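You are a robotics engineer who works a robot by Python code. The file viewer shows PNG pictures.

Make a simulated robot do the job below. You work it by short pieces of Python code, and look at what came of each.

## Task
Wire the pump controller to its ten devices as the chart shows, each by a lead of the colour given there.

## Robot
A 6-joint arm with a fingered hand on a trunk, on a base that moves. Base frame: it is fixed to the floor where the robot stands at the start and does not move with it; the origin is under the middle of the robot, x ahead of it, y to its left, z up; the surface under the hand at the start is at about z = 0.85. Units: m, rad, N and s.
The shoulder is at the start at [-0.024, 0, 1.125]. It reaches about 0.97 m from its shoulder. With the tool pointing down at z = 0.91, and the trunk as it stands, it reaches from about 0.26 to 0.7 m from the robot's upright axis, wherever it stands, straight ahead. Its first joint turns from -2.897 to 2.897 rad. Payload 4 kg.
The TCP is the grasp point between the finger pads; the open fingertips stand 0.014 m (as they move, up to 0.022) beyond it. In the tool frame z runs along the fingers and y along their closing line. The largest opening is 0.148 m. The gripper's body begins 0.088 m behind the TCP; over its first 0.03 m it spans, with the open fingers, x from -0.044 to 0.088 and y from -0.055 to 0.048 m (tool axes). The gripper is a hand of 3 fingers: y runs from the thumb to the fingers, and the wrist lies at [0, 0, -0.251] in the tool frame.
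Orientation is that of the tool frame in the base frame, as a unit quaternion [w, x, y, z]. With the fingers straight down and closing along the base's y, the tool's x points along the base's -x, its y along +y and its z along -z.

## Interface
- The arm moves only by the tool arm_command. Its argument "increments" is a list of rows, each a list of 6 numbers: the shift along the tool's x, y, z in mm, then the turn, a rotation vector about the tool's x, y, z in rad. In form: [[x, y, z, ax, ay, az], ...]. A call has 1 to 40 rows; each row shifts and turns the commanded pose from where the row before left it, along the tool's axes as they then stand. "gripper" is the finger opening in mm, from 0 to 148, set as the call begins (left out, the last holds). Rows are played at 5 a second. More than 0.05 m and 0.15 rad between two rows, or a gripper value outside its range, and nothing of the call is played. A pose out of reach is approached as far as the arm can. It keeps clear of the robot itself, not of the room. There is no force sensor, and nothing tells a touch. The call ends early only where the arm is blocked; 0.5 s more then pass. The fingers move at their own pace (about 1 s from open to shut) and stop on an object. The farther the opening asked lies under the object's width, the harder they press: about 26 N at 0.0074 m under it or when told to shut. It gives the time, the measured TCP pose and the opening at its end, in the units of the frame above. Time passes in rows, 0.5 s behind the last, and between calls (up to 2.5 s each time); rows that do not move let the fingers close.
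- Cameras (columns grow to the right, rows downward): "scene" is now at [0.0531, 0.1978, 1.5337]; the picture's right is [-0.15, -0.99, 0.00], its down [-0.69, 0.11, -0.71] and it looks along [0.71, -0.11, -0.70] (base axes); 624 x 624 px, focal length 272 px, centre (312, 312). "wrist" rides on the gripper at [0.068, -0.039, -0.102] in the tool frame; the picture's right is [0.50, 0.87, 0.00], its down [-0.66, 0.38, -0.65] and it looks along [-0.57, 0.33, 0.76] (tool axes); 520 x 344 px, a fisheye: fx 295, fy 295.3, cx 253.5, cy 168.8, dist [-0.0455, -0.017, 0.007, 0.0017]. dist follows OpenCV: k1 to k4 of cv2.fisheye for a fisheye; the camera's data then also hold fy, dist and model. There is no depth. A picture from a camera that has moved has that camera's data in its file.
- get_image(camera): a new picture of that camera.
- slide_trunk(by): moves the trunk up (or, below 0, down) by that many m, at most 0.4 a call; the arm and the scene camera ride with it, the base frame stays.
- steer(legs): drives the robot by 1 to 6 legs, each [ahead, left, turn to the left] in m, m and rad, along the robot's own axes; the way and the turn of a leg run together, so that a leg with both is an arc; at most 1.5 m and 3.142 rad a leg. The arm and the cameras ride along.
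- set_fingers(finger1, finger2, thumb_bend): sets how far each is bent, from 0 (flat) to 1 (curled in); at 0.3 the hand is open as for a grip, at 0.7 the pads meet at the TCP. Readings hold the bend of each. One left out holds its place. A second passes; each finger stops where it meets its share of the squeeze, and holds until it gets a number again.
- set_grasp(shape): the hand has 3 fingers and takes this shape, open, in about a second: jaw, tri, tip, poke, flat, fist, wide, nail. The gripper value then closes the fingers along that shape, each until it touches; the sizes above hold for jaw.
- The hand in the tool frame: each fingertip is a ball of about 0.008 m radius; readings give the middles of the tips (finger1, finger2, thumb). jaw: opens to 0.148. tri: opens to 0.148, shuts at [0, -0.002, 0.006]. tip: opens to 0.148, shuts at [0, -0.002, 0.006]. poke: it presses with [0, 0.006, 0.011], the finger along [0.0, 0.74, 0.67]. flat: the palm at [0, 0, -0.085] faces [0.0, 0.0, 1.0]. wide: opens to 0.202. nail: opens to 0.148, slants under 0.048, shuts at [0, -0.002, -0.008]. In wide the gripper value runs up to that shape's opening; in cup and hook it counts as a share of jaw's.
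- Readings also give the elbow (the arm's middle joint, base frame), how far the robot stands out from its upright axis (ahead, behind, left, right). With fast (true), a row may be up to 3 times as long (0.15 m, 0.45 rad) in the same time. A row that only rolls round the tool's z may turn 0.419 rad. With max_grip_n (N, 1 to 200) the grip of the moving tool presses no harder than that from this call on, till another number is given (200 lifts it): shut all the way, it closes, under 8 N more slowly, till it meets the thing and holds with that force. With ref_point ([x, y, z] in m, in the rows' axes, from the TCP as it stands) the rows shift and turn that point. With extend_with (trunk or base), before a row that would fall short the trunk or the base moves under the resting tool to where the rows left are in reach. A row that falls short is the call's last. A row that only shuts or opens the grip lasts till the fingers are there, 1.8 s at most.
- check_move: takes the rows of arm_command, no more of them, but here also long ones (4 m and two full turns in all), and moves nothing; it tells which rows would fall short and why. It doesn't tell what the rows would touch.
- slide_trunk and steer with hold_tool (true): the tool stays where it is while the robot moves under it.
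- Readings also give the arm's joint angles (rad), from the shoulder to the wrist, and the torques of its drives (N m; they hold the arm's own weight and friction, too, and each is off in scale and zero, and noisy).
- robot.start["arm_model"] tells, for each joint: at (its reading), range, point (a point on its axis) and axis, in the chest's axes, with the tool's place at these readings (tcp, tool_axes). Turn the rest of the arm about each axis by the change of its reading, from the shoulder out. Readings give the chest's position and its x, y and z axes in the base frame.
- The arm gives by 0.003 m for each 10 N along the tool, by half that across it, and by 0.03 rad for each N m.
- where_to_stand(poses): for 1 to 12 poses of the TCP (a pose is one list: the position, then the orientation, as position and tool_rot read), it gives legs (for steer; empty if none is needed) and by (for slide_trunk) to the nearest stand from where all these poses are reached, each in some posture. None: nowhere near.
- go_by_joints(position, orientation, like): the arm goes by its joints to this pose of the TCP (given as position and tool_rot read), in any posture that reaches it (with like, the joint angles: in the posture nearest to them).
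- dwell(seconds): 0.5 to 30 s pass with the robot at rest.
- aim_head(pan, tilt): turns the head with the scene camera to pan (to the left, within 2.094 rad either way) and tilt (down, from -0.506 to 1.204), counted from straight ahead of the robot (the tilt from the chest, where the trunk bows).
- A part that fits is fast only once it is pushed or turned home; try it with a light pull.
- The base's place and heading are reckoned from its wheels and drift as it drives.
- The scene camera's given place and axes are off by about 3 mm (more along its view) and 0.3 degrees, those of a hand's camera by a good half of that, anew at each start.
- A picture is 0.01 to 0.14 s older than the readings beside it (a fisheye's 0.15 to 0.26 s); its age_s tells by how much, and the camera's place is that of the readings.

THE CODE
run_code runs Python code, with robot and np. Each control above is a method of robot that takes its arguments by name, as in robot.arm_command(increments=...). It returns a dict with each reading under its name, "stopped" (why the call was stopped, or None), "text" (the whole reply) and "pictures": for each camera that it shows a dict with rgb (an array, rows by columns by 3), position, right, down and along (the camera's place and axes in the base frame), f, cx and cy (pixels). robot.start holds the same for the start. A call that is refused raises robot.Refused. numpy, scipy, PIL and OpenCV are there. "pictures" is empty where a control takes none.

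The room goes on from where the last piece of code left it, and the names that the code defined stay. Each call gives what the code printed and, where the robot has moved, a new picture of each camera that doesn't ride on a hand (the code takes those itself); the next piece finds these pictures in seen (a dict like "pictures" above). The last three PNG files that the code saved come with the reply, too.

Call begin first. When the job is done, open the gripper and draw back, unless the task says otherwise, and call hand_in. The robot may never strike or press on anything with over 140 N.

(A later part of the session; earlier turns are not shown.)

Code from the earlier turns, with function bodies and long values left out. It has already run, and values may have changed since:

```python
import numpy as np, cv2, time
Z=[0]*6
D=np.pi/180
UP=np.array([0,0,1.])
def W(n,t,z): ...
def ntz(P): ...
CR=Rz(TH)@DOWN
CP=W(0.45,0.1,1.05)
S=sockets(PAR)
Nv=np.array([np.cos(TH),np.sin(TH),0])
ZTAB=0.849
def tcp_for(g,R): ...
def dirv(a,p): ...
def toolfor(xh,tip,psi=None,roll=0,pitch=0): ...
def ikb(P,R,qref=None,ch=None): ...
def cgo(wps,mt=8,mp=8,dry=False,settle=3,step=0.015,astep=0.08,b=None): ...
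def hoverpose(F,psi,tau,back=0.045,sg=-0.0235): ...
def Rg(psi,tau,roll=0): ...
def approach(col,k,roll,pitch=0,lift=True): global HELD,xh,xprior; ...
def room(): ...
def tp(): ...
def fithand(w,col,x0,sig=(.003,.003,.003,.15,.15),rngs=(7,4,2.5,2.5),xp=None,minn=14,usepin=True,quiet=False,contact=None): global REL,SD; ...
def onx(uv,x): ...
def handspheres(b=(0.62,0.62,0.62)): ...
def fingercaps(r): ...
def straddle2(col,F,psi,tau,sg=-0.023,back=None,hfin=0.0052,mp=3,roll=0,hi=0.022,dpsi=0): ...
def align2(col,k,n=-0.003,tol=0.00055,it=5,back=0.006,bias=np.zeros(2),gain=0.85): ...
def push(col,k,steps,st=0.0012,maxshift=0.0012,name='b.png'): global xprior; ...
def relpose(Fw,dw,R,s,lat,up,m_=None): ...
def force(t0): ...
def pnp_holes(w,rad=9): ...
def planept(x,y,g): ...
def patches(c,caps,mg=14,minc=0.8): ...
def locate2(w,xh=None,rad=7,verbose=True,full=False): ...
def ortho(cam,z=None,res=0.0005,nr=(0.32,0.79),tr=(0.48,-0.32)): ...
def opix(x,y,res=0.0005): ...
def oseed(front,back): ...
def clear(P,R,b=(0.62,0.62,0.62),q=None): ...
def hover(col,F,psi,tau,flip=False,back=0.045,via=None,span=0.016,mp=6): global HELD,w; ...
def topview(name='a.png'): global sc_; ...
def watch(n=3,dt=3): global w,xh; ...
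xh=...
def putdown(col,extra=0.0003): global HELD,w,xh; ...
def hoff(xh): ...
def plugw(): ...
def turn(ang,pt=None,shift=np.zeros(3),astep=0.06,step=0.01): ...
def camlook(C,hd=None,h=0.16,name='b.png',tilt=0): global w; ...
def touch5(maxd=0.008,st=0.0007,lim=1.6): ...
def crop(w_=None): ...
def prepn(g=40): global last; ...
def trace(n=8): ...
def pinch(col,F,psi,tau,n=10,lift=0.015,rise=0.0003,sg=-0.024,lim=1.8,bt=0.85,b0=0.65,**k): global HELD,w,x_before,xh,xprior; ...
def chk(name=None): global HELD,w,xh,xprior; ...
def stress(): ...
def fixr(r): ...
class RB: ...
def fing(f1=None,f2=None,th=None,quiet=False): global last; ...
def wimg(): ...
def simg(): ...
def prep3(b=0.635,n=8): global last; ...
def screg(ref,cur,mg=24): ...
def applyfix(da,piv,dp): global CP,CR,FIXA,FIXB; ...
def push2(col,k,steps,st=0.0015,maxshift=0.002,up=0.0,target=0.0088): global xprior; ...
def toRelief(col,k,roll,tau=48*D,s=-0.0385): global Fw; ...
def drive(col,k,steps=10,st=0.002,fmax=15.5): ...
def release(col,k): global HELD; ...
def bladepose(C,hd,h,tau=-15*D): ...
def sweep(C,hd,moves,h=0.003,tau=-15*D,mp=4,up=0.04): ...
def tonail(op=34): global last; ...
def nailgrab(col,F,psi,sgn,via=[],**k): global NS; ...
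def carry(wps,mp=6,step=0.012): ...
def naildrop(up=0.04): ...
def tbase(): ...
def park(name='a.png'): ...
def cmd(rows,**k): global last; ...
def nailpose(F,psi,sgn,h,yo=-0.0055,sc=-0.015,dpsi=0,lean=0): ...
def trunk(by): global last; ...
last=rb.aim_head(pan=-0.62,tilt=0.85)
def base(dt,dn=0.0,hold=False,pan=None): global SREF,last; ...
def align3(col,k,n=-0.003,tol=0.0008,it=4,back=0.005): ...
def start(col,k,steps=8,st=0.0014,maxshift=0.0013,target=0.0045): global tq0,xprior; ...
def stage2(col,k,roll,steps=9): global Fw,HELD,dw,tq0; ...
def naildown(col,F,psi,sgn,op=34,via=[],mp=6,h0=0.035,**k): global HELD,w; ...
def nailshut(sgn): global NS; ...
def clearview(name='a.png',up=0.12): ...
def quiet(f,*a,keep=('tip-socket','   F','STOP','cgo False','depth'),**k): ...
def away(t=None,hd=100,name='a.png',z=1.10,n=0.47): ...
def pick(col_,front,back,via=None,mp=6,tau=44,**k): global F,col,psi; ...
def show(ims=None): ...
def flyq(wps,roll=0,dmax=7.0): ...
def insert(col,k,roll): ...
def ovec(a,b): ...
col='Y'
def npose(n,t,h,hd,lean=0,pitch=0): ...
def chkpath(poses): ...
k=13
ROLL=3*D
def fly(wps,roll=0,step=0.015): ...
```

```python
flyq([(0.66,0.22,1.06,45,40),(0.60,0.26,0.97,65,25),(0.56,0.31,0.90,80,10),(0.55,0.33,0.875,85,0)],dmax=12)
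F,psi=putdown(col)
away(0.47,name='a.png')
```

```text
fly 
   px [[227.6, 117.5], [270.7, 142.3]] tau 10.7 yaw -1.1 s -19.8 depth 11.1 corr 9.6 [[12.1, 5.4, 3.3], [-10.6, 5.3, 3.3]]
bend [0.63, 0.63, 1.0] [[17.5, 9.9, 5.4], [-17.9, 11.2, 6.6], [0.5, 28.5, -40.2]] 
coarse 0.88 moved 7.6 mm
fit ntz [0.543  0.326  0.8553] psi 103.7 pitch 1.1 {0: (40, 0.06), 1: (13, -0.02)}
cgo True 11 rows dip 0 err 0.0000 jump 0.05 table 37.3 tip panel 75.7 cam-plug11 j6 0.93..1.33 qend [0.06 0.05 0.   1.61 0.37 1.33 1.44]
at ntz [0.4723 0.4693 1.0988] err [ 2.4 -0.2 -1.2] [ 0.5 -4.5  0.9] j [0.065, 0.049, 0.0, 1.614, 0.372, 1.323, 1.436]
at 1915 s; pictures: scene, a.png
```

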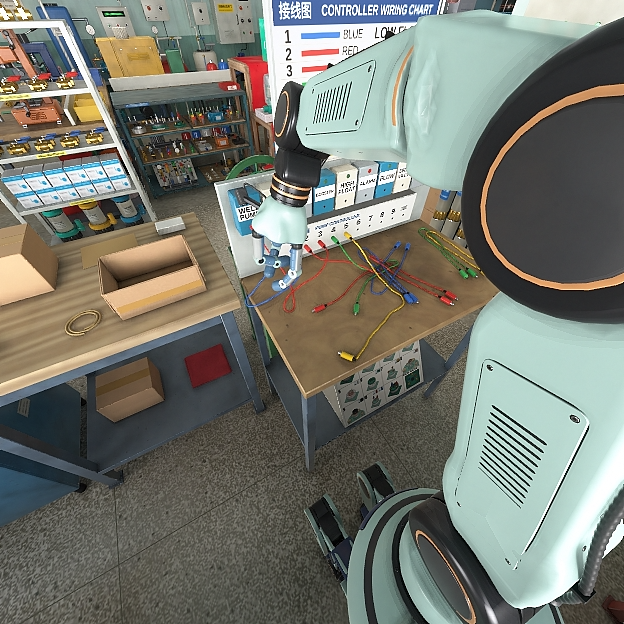

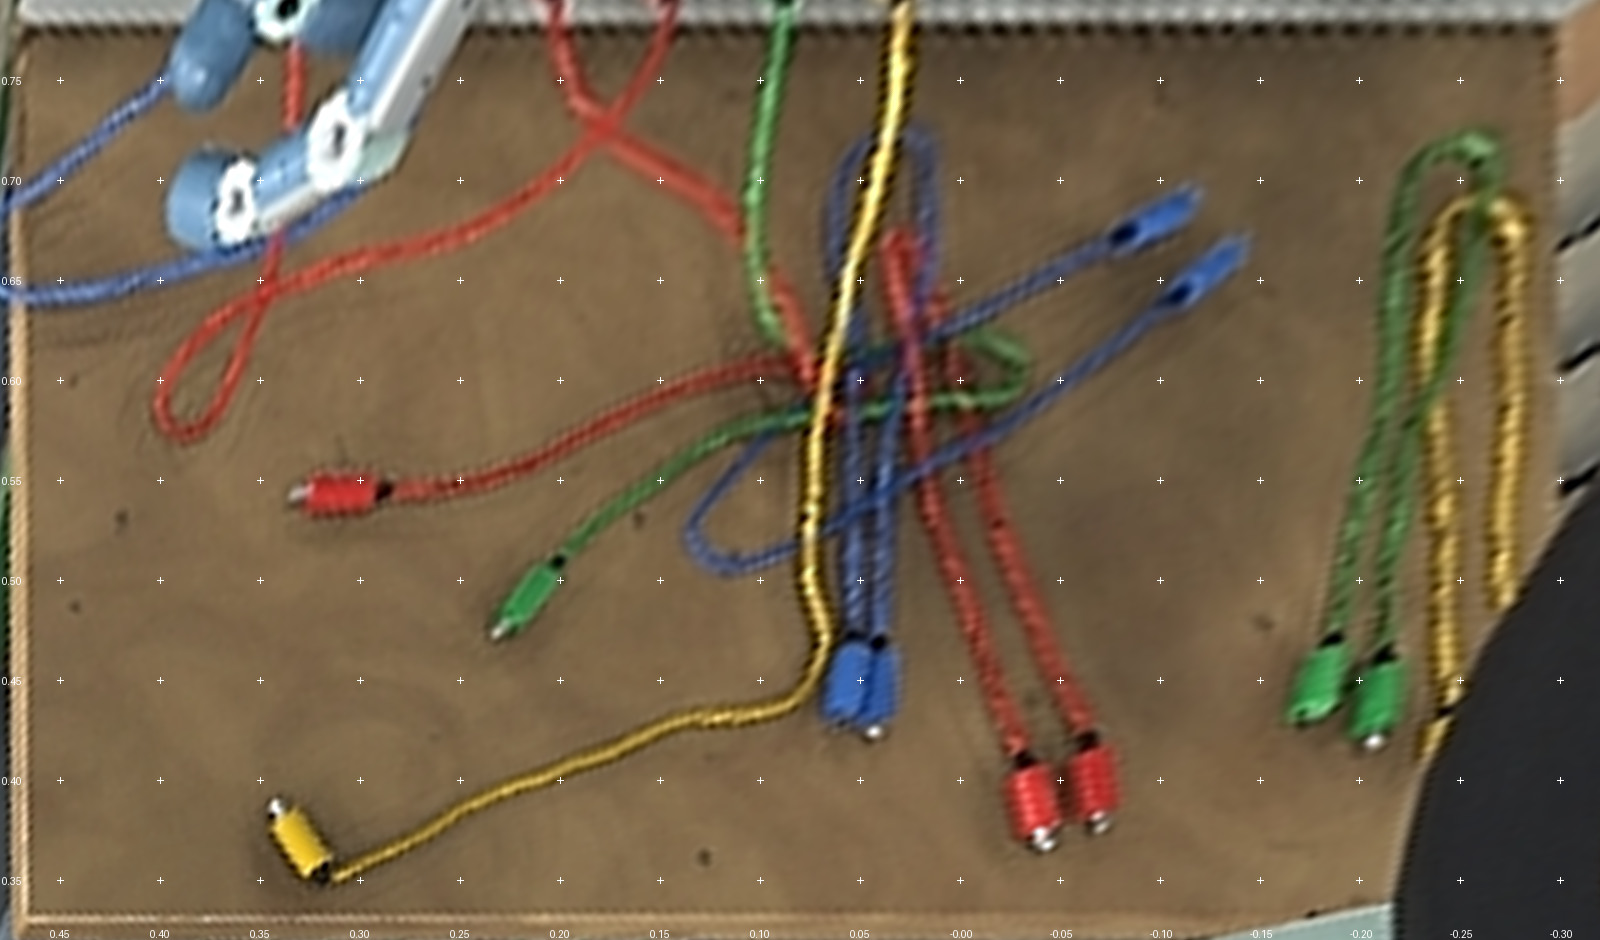

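```python
tonail(32)
F,psi=quiet(naildown,col,F,psi,1,op=32,via=[nailpose(F,psi,1,0.09)],keep=('touch','no touch','cgo False'))
nailshut(1);tq0=np.array(last['joint torques'])
for p in [(0.54,0.335,0.015,105),(0.535,0.36,0.015,108),(0.53,0.38,0.015,108),(0.525,0.40,0.015,108)]:
    quiet(carry,[p],keep=('cgo False',));f=force(tq0);print(p,f)
    if np.linalg.norm(f[:2])>4: break
topview()
```

```text
naildown 
touch after 4.2 mm [ 0.69  0.97 -0.04] z 0.8487
   1934.5 [0.74, 0.73, 0.58] [[8.1, 6.4, -8.7], [-11.3, 7.2, -9.2], [0.9, -16.4, -8.8]] [0.14, -19.95, 0.09, -6.76, 0.07, 0.13, 0.04]
gap 0.0157
carry 
(0.54, 0.335, 0.015, 105) [ 0.   0.5 -0.7]
carry 
(0.535, 0.36, 0.015, 108) [ 0.3  1.1 -1. ]
carry 
(0.53, 0.38, 0.015, 108) [ 0.5  0.8 -1.3]
carry 
(0.525, 0.4, 0.015, 108) [ 0.4  1.  -2.4]
at 1938 s; pictures: scene, b.png, a.png
```

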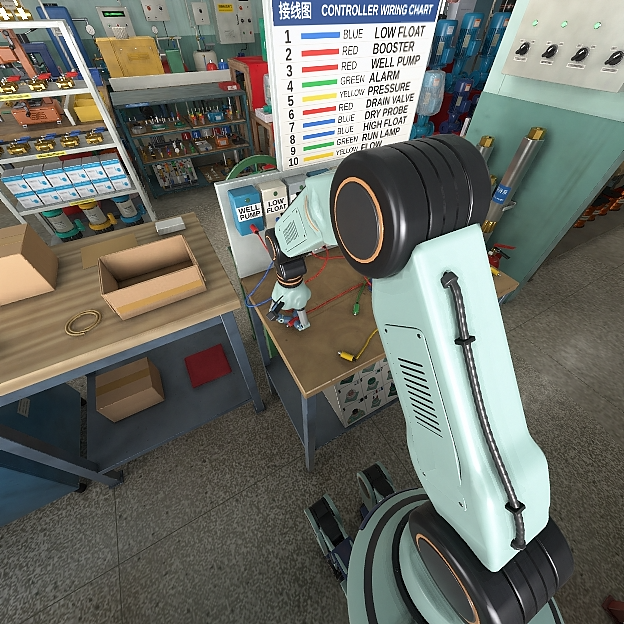

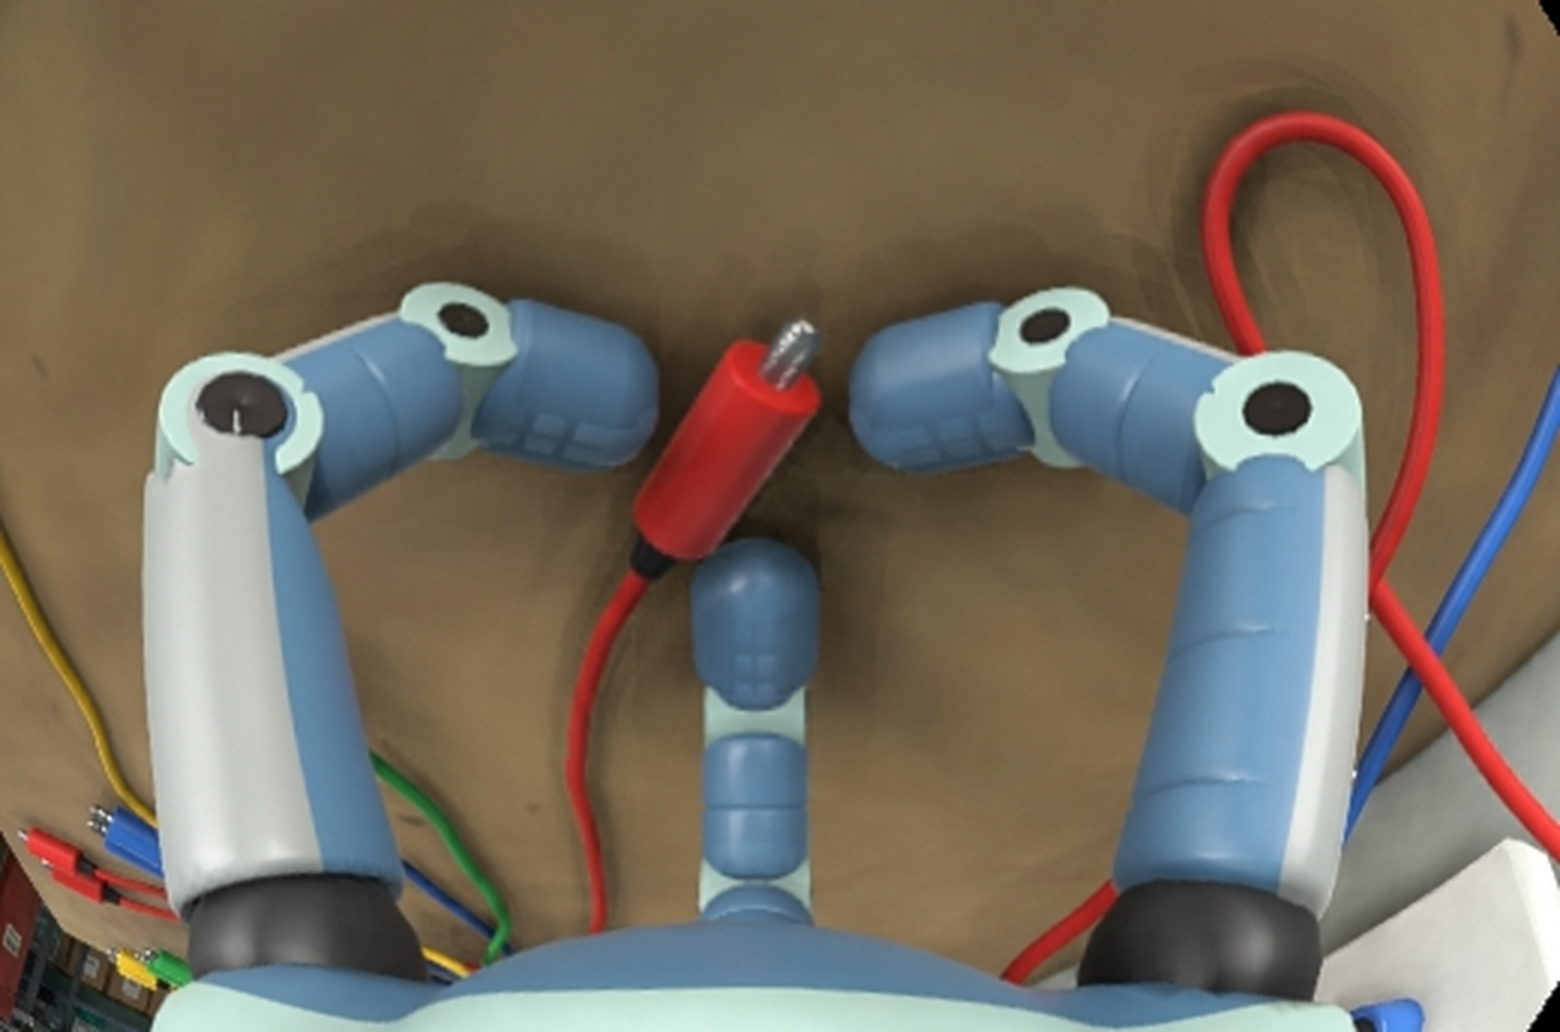

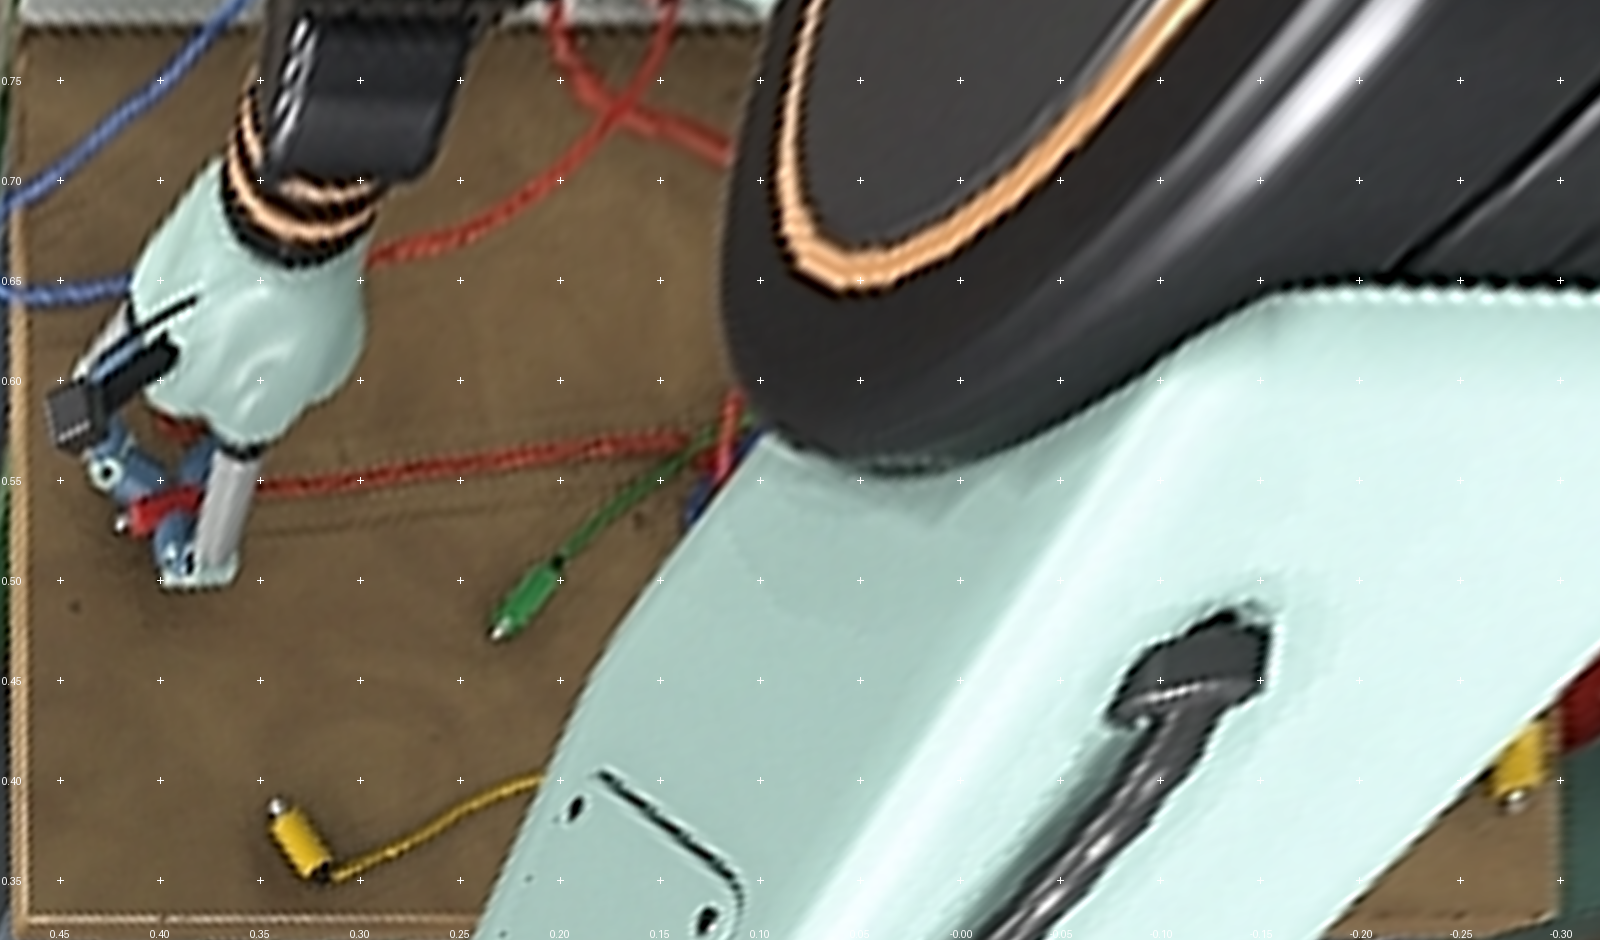

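```python
naildrop()
cgo([(W(0.50,0.38,0.98),CR)],step=0.03,settle=0);prep3()
cgo([(W(0.50,0.25,1.02),Rg(80*D,0))],step=0.03,astep=0.14,settle=0)
camlook(W(0.59,0.13,ZTAB),hd=40*D,h=0.25,name='b.png')
cgo([(W(0.47,0.47,1.10),Rg(100*D,20*D))],step=0.03,astep=0.12,settle=1);topview()
```

```text
cgo True 4 rows dip 0 err 0.0000 jump 0.05 table 60.4 dip panel 121.3 body-plug10 j6 0.93..1.06 qend [ 0.06  0.21  0.    1.69  0.01  1.06 -0.19]
at ntz [0.5002 0.3795 0.9806] err [ 0.3 -0.4  0.6] [-2.3 -3.2 -1.7] j [0.066, 0.211, 0.0, 1.688, 0.01, 1.058, -0.182]
   1952.8 [0.63, 0.63, 1.0] [[17.7, 10.3, 5.9], [-18.1, 10.7, 5.9], [-0.7, 28.3, -38.3]] [-0.65, -16.67, 0.41, -7.2, 0.08, 0.02, -0.01]
cgo True 15 rows dip 0 err 0.0000 jump 0.12 table 118.8 tip panel 115.0 cam-plug11 j6 1.07..1.20 qend [0.34 0.25 0.   1.53 0.07 1.2  1.58]
at ntz [0.5001 0.2501 1.0197] err [ 0.1  0.1 -0.3] [ 0.2  2.  -2.2] j [0.344, 0.248, 0.0, 1.524, 0.066, 1.197, 1.585]
cgo True 7 rows dip 0 err 0.0000 jump 0.16 table 132.5 tip panel 38.7 cam j6 1.22..1.48 qend [0.48 0.73 0.   0.77 0.08 1.48 2.17]
at ntz [0.6013 0.1229 0.999 ] err [ 0.4 -2.3  2.6] [-1.   2.7 -2.1] j [0.48, 0.728, 0.0, 0.766, 0.086, 1.484, 2.162]
cgo True 13 rows dip 0 err 0.0000 jump 0.13 table 139.9 tip panel 45.4 cam j6 1.33..1.44 qend [0.06 0.05 0.   1.61 0.37 1.33 1.44]
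at ntz [0.4698 0.47   1.1002] err [-0.2 -0.1  0.2] [-2.4  1.5 -0.2] j [0.065, 0.045, 0.0, 1.611, 0.37, 1.332, 1.438]
at 1962 s; pictures: scene, b.png, a.png
```

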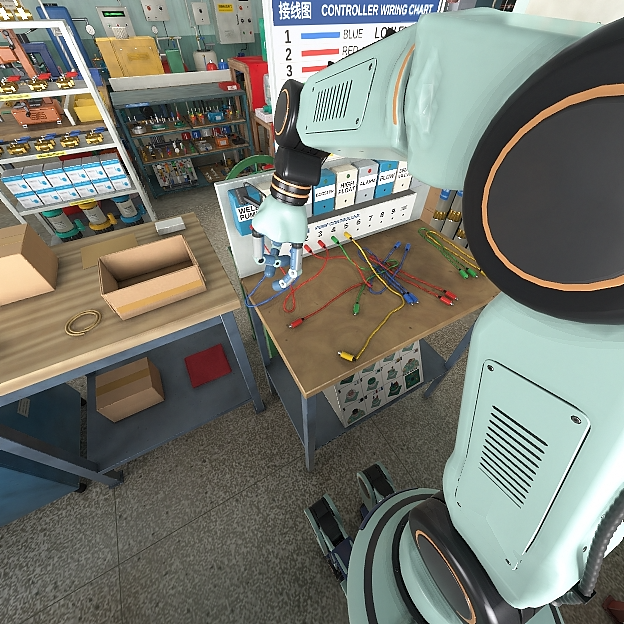

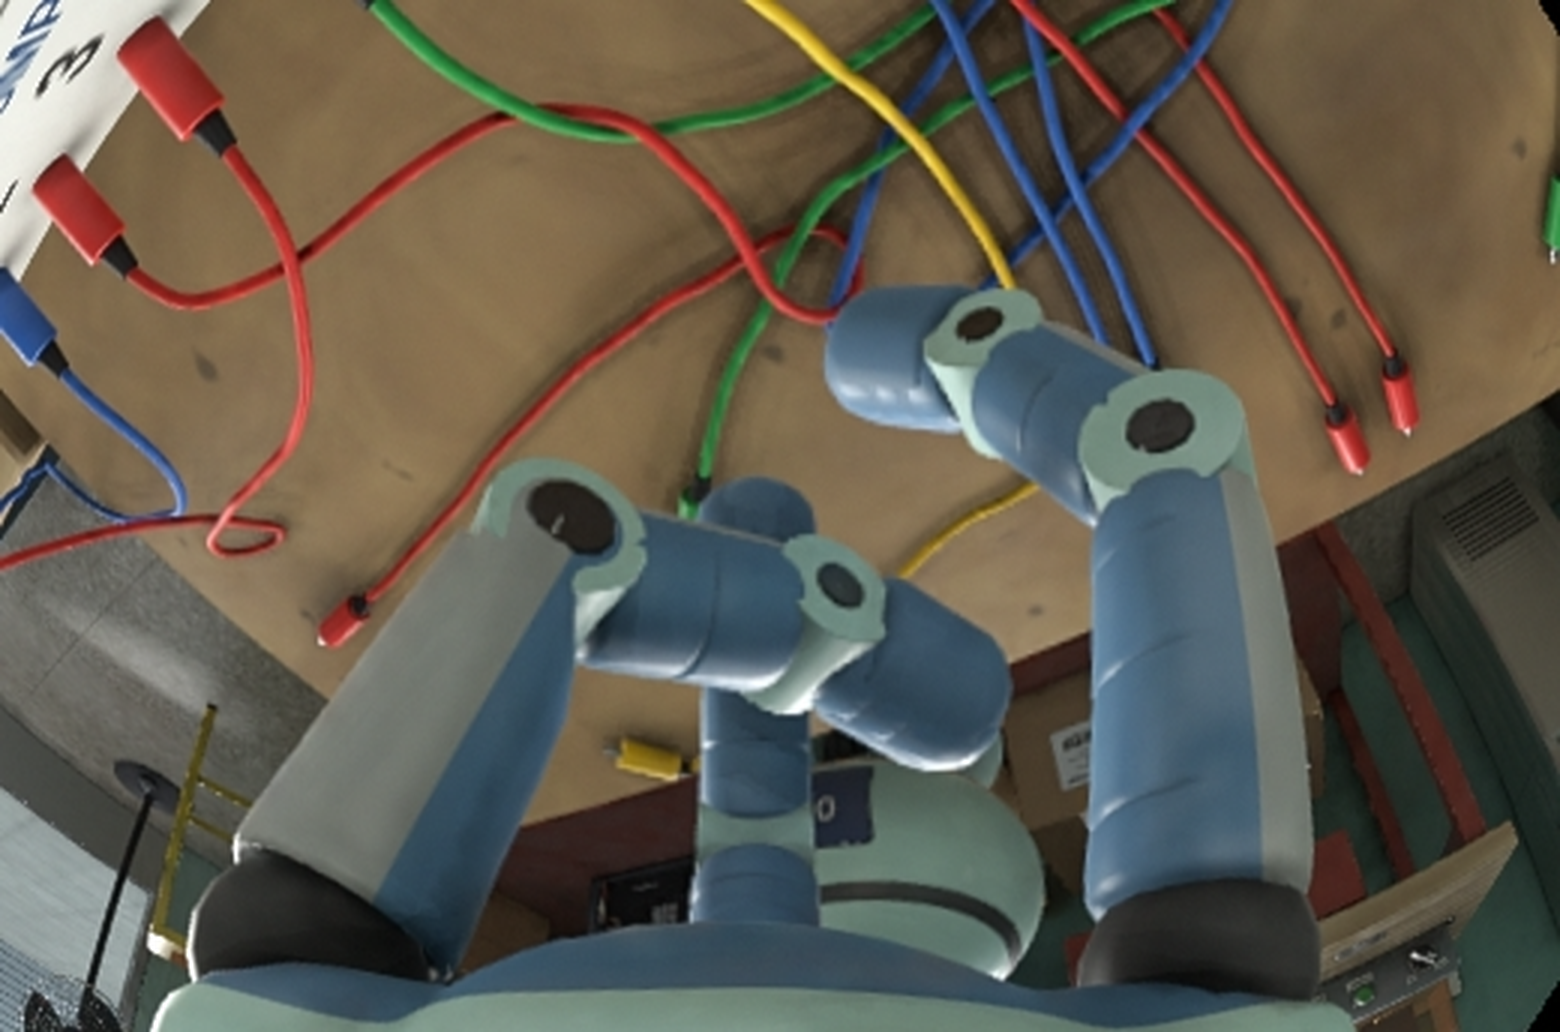

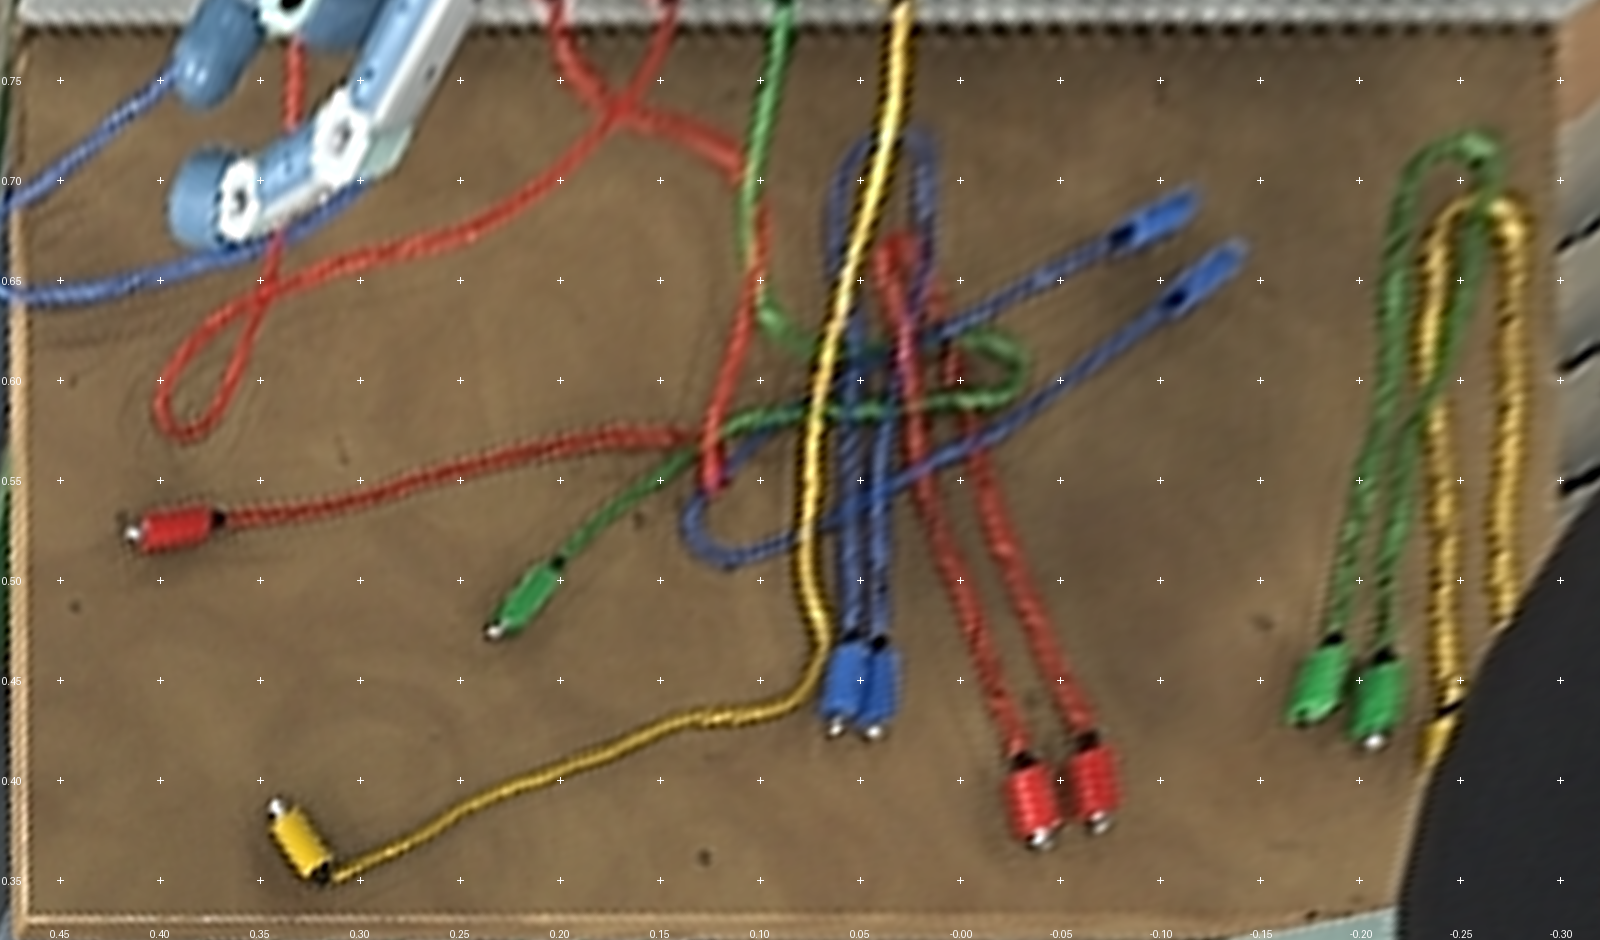

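```python
def pick(col_,front,back,via=None,mp=6,tau=44,sg=-0.024,b=0.635,**k):
    global col,F,psi
    col=col_;F,psi=oseed(front,back) if back is not None else front;print(ntz(F),psi/D)
    cmd([Z],max_grip_n=8);fing(b,b,None,quiet=True)
    F,psi=quiet(hover,col,F,psi,tau*D,via=via,mp=mp,keep=('cgo','coarse','fit'),**k)
    F,psi=quiet(pinch,col,F,psi,tau*D,n=18,bt=0.97,sg=sg,mp=min(mp,3),keep=('depth','touch','no touch','tips rel','STOP'))
    print(tp(),np.round(REL*1000,1).tolist(),'tau %.1f yaw %.1f'%(xh[3]/D,xh[4]/D))
pick('R',(141,533),(210,522),tau=48,sg=-0.0255)
k=13;ROLL=3*D
if REL[:2,2].mean()<0.0056:
    flyq([(0.53,0.39,0.93,103,12),(0.56,0.32,1.0,85,22),(0.63,0.24,1.04,50,20)])
    flyq([(0.69,0.192,1.048,16,4)],roll=ROLL)
    show(quiet(approach,col,k,ROLL,lift=False))
```

```text
[0.5239 0.4071 0.856 ] 110.54486732719771
hover 
cgo True 12 rows dip 0 err 0.0000 jump 0.08 table 30.7 tip panel 42.4 cam-plug11 j6 1.32..1.52 qend [0.38 0.73 0.   1.29 0.76 1.52 0.75]
coarse 1.00 moved 2.1 mm
fit ntz [0.5239 0.4084 0.8554] psi 110.3 pitch 0.2 {0: (48, 0.12), 1: (13, -0.02), 3: (9, 0.16), 4: (6, 0.35)}
pinch 
tips rel plug (along,left,up) f1,f2,th [[-25.9, -18.3, 15.5], [-26.3, 17.5, 15.2], [-71.6, -0.9, 31.7]]
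tips rel plug (along,left,up) f1,f2,th [[-26.1, -17.7, 9.3], [-26.1, 18.1, 8.9], [-71.6, 0.4, 25.5]]
tips rel plug (along,left,up) f1,f2,th [[-24.8, -17.9, 6.0], [-25.1, 17.9, 5.6], [-70.4, -0.3, 22.2]]
touch after 6.0 mm [ 1.37  0.7  -0.36] z 0.8685
tips rel plug (along,left,up) f1,f2,th [[-26.8, -15.6, 3.1], [-23.7, 13.4, 2.9], [-70.1, -2.6, 18.0]]
depth 4.8 h0 2.3
[[12.9, 6.8, 4.5], [-11.7, 3.7, 4.2], [0.2, 28.1, -37.4]] [[-24.4, -13.0, 3.6], [-24.6, 11.6, 6.0], [-70.1, -4.4, 18.1]] tau 45.1 yaw 5.1
fly 
   px [[238.0, 106.4], [266.3, 144.7]] tau 41.6 yaw 8.4 s -24.6 depth 6.1 corr 5.0 [[12.9, 6.8, 4.5], [-11.7, 3.7, 4.2]]
fly 
   px [[234.9, 108.6], [265.9, 145.3]] tau 38.7 yaw 5.8 s -24.2 depth 5.7 corr 4.5 [[12.9, 6.8, 4.5], [-11.7, 3.7, 4.2]]
approach 
[-24.8  -5.    3.4] axis yaw 0.3 pitch 1.6 | [-23.8, -12.6, 4.2 tau 37.1 yaw 5.1
[-13.2   1.   -2.6] axis yaw 0.2 pitch -2.3 | [-24.1, -12.7, 4.4 tau 39.3 yaw 4.7
at 1993 s; pictures: scene, a.png, b.png
```

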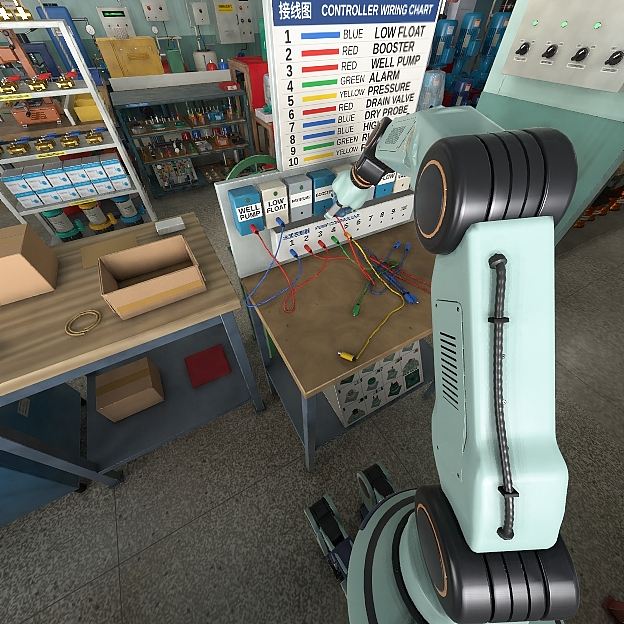

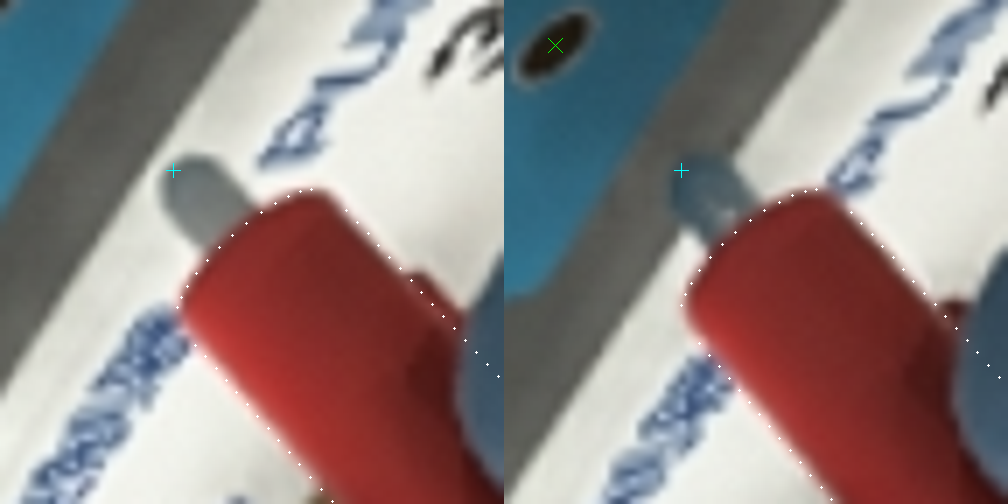

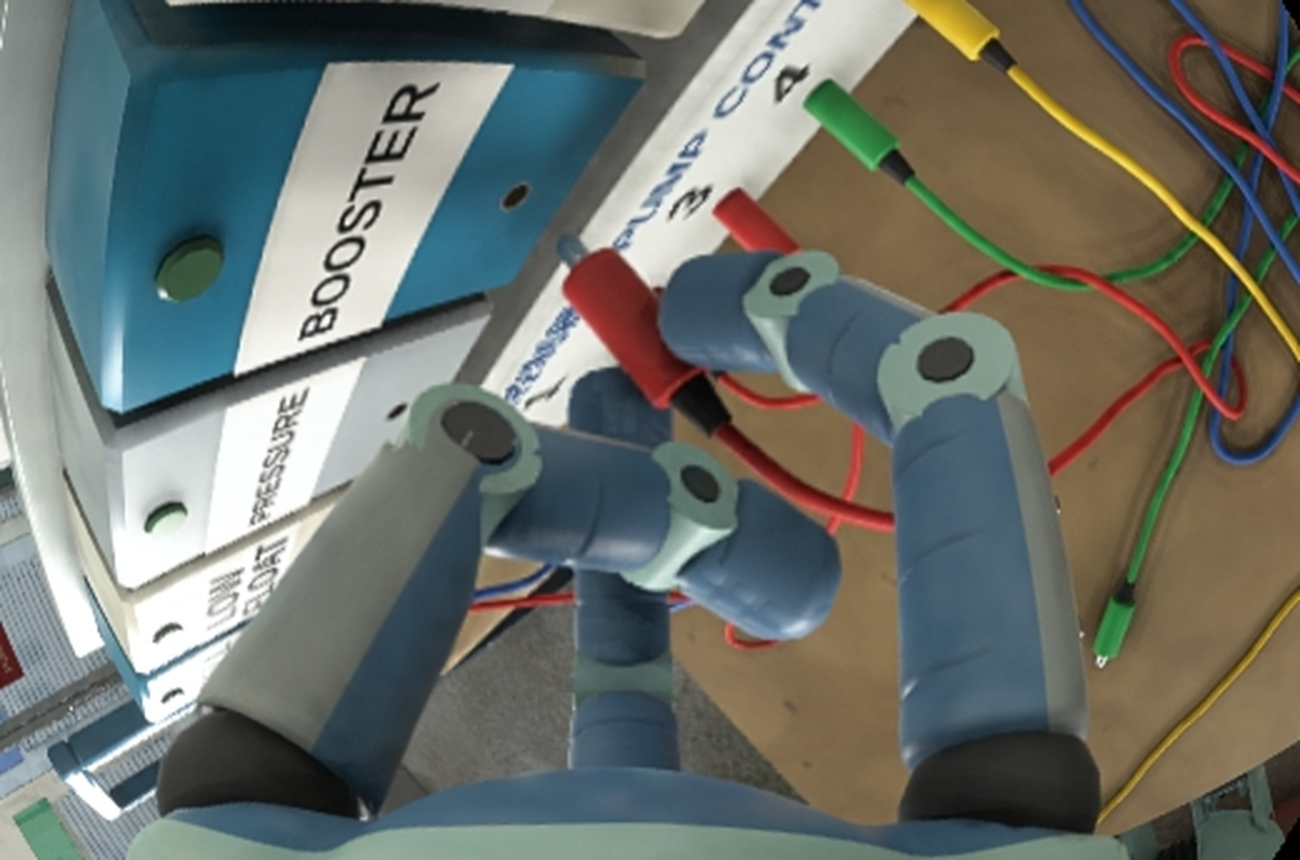

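```python
insert(col,k,ROLL)
cgo([(CP+0.05*UP-0.06*Nv,CR),(W(0.47,0.47,1.13),Rg(80*D,20*D))],step=0.03,astep=0.12,settle=1);topview('c.png')
```

```text
align3 
[-3.3 -0.5  1.5] axis yaw 0.4 pitch -1.0 | [-24.0, -12.3, 3.8 tau 38.2 yaw 4.5
[-2.2 -0.2  0.2] axis yaw 0.2 pitch -0.6 | [-24.0, -12.4, 4.1 tau 37.9 yaw 4.8
start 
[-1.6 -0.7  0.7] axis yaw 0.1 pitch -0.4 | [-23.9, -12.3, 4.0 tau 37.6 yaw 4.8   F [-0.   0.1  0. ] s -23.8
[ 0.1 -0.8  1.9] axis yaw -1.1 pitch 2.1 | [-25.2, -12.3, 4.2 tau 34.8 yaw 5.8   F [ 0.2 -0.4 -0.1] s -24.7
[ 0.8 -0.6  1.8] axis yaw 1.0 pitch 0.2 | [-24.6, -13.2, 3.3 tau 36.9 yaw 3.8   F [ 1.9 -0.1 -0.6] s -23.9
[ 1.7 -0.6  1.5] axis yaw 2.3 pitch 0.6 | [-24.4, -13.0, 3.6 tau 36.5 yaw 2.5   F [ 3.2 -0.3 -0.5] s -23.9
[-0.   3.3  0.6] axis yaw 1.6 pitch 2.5 | [-24.0, -13.4, 4.5 tau 34.7 yaw 3.2   F [ 3.4 -0.4 -0.1] s -23.7
[ 2.7 -0.7  1.8] axis yaw 2.0 pitch 3.3 | [-24.7, -14.0, 5.8 tau 33.6 yaw 2.6   F [ 4.7 -0.  -0.3] s -23.7
[ 2.6 -0.9  1.7] axis yaw 1.8 pitch 2.0 | [-23.9, -13.7, 5.3 tau 34.9 yaw 2.9   F [ 5.4 -0.  -0.6] s -23.5
[ 3.3 -1.1  1.9] axis yaw 0.5 pitch 2.5 | [-22.4, -14.0, 6.3 tau 34.4 yaw 4.2   F [4.3 0.  0.3] s -22.4
[ 3.3 -1.2  1.9] axis yaw 0.9 pitch 1.1 | [-20.7, -13.1, 6.3 tau 35.9 yaw 3.8   F [ 3.6  0.2 -0.6] s -20.6
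stage2 
[ 3.1 -0.9  1.7] axis yaw 1.9 pitch 5.3 | [-28.4, -19.8, 5.0 tau 31.8 yaw 2.6
[ 3.  -0.3  0.5] axis yaw 3.0 pitch 3.4 | [-44.6, -18.3, -7.3 tau 44.6 yaw -3.6
[ 2.9 -0.3  0.6] axis yaw 2.8 pitch 3.5 | [-44.3, -21.4, -4.5 tau 44.5 yaw -3.4
[ 3.9  0.2 -0.1] axis yaw 2.7 pitch 0.8 | [-37.9, -10.8, -0.1 tau 47.1 yaw -3.1
[ 3.4 -0.1  0.5] axis yaw 3.3 pitch -0.2 | [-36.4, -10.0, -1.0 tau 48.1 yaw -3.6   F [4.6 0.  0.6]
[ 3.1 -0.5  0.9] axis yaw 3.0 pitch -1.1 | [-35.5, -8.1, -2.5 tau 48.9 yaw -3.2   F [6.7 0.  1.1]
[ 3.5 -0.7  1.2] axis yaw 1.4 pitch 0.1 | [-34.9, -8.7, -3.2 tau 47.6 yaw -1.7   F [8.5 0.1 1.3]
[ 4.9 -0.4  0.9] axis yaw 0.2 pitch 1.7 | [-35.1, -10.2, -0.9 tau 45.9 yaw -0.5   F [10.9 -0.1  0.9]
[ 6.8 -0.5  0.9] axis yaw -0.2 pitch 0.7 | [-35.9, -9.2, -1.7 tau 46.9 yaw -0.1   F [ 7.5 -0.4  1.9]
[ 9.1 -0.1  0.4] axis yaw 0.3 pitch 0.8 | [-36.4, -9.8, -1.0 tau 46.9 yaw -0.5   F [ 9.3 -0.6  1.7]
[ 8.8 -0.3  0.7] axis yaw 0.0 pitch 0.3 | [-35.6, -9.3, -1.9 tau 47.3 yaw -0.3   F [12.2 -0.2  1.2]
[ 9.1 -0.3  0.6] axis yaw -0.6 pitch 1.1 | [-36.1, -9.2, -1.0 tau 46.4 yaw 0.3   F [15.   0.3  0.7]
[ 8.9 -0.4  0.8] axis yaw -0.2 pitch 0.7 | [-35.7, -8.8, -1.3 tau 46.7 yaw -0.1   F [17.2 -0.2  0.2]
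release 
[ 8.8 -0.4  0.7] axis yaw -0.4 pitch 0.3 | [-36.8, -22.2, -5.7 tau 47.5 yaw 0.1
{0: 9.5, 1: 9.1, 11: 9.5, 3: 8.7, 2: 9.1, 10: 10.9, 4: 9.1, 13: 8.8}
cgo True 15 rows dip 0 err 0.0000 jump 0.09 table 234.4 tip panel 41.5 tip-plug13 j6 0.61..1.26 qend [ 0.05 -0.04  0.    1.64  0.36  1.26  1.8 ]
at ntz [0.4704 0.4709 1.1315] err [0.3 0.9 1.5] [2.5 1.9 1.2] j [0.052, -0.04, 0.0, 1.639, 0.358, 1.267, 1.801]
at 2028 s; pictures: scene, a.png, b.png, c.png
```

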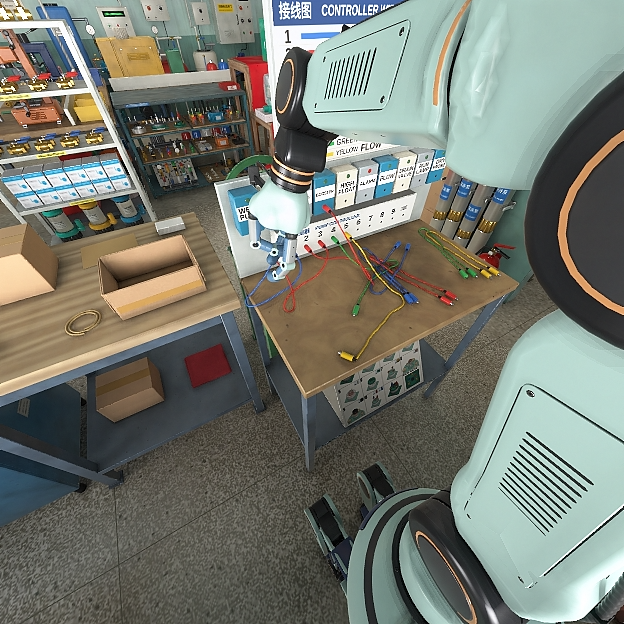

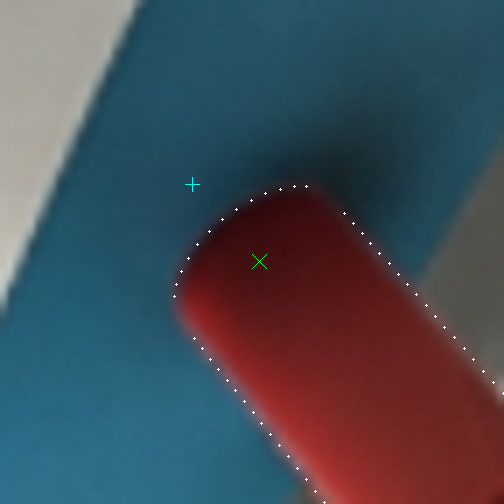

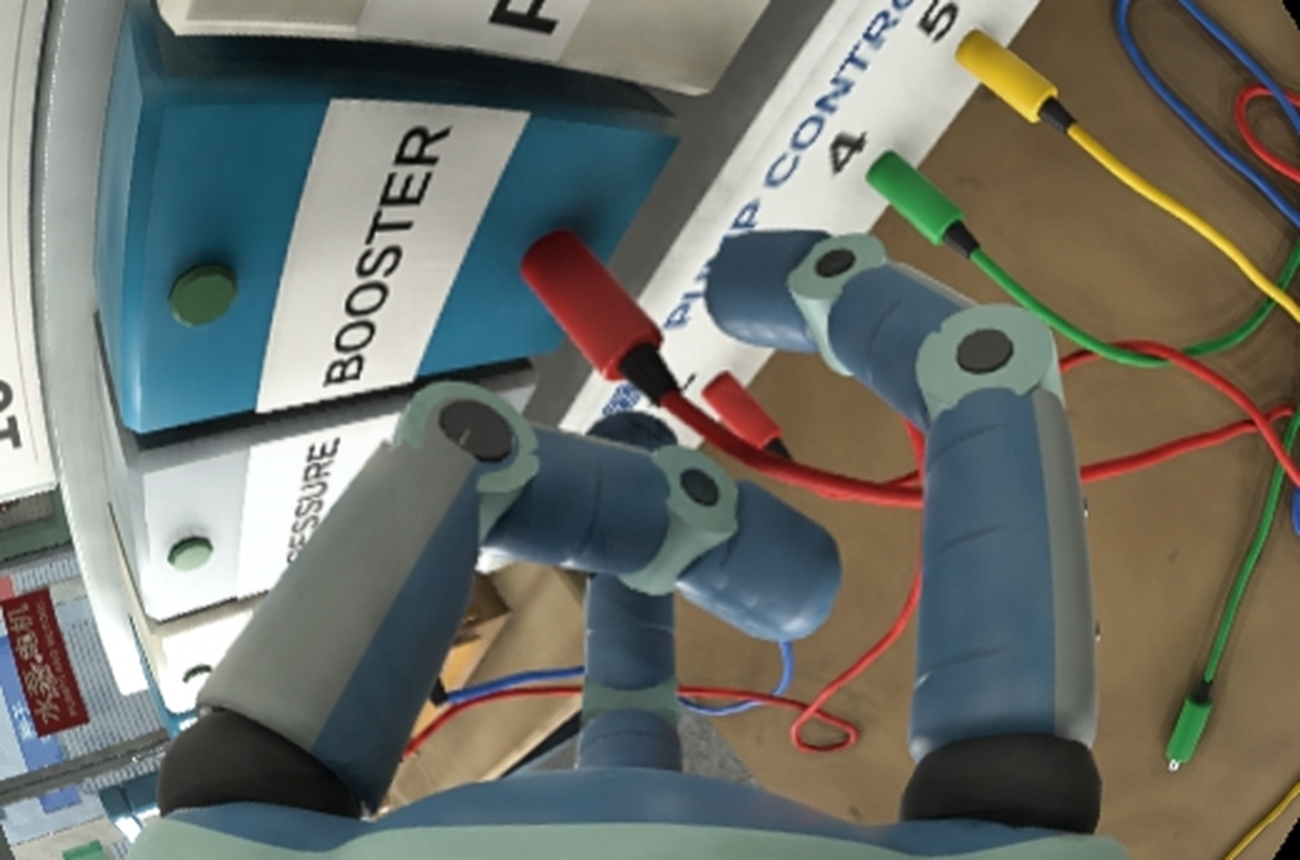

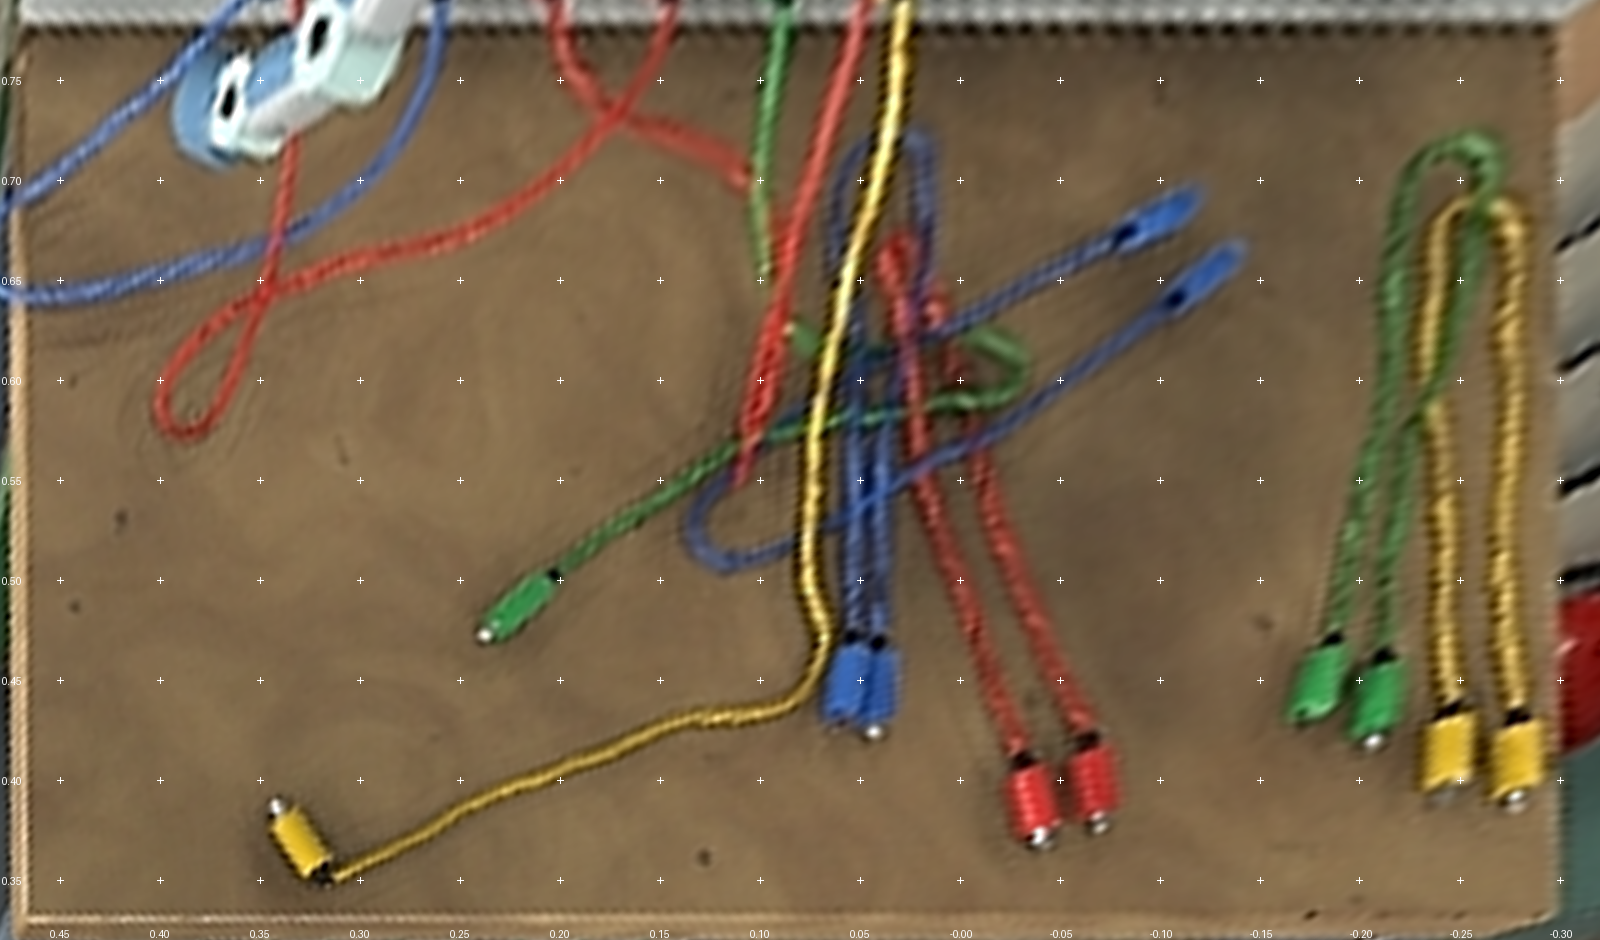

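```python
F,psi=oseed((282,814),(318,865));print(ntz(F),psi/D)
P,R=hoverpose(F,psi,46*D)
chkpath([(P,R),(tcp_for(F-0.024*dirv(psi,0),R),R)])
cgo([(P,R)],dry=True)
```

```text
[0.3825 0.3387 0.856 ] 46.70457216677296
every row is in reach
fingertips at the last pose, as now bent (base frame): [[0.308, 0.372, 0.854], [0.278, 0.401, 0.854], [0.263, 0.356, 0.873]]
cgo True 21 rows dip 0 err 0.0000 jump 0.09 table 30.3 tip panel 180.6 cam j6 0.83..1.21 qend [0.82 0.16 0.   2.49 1.43 0.94 0.48]
at 2028 s; pictures: scene
```

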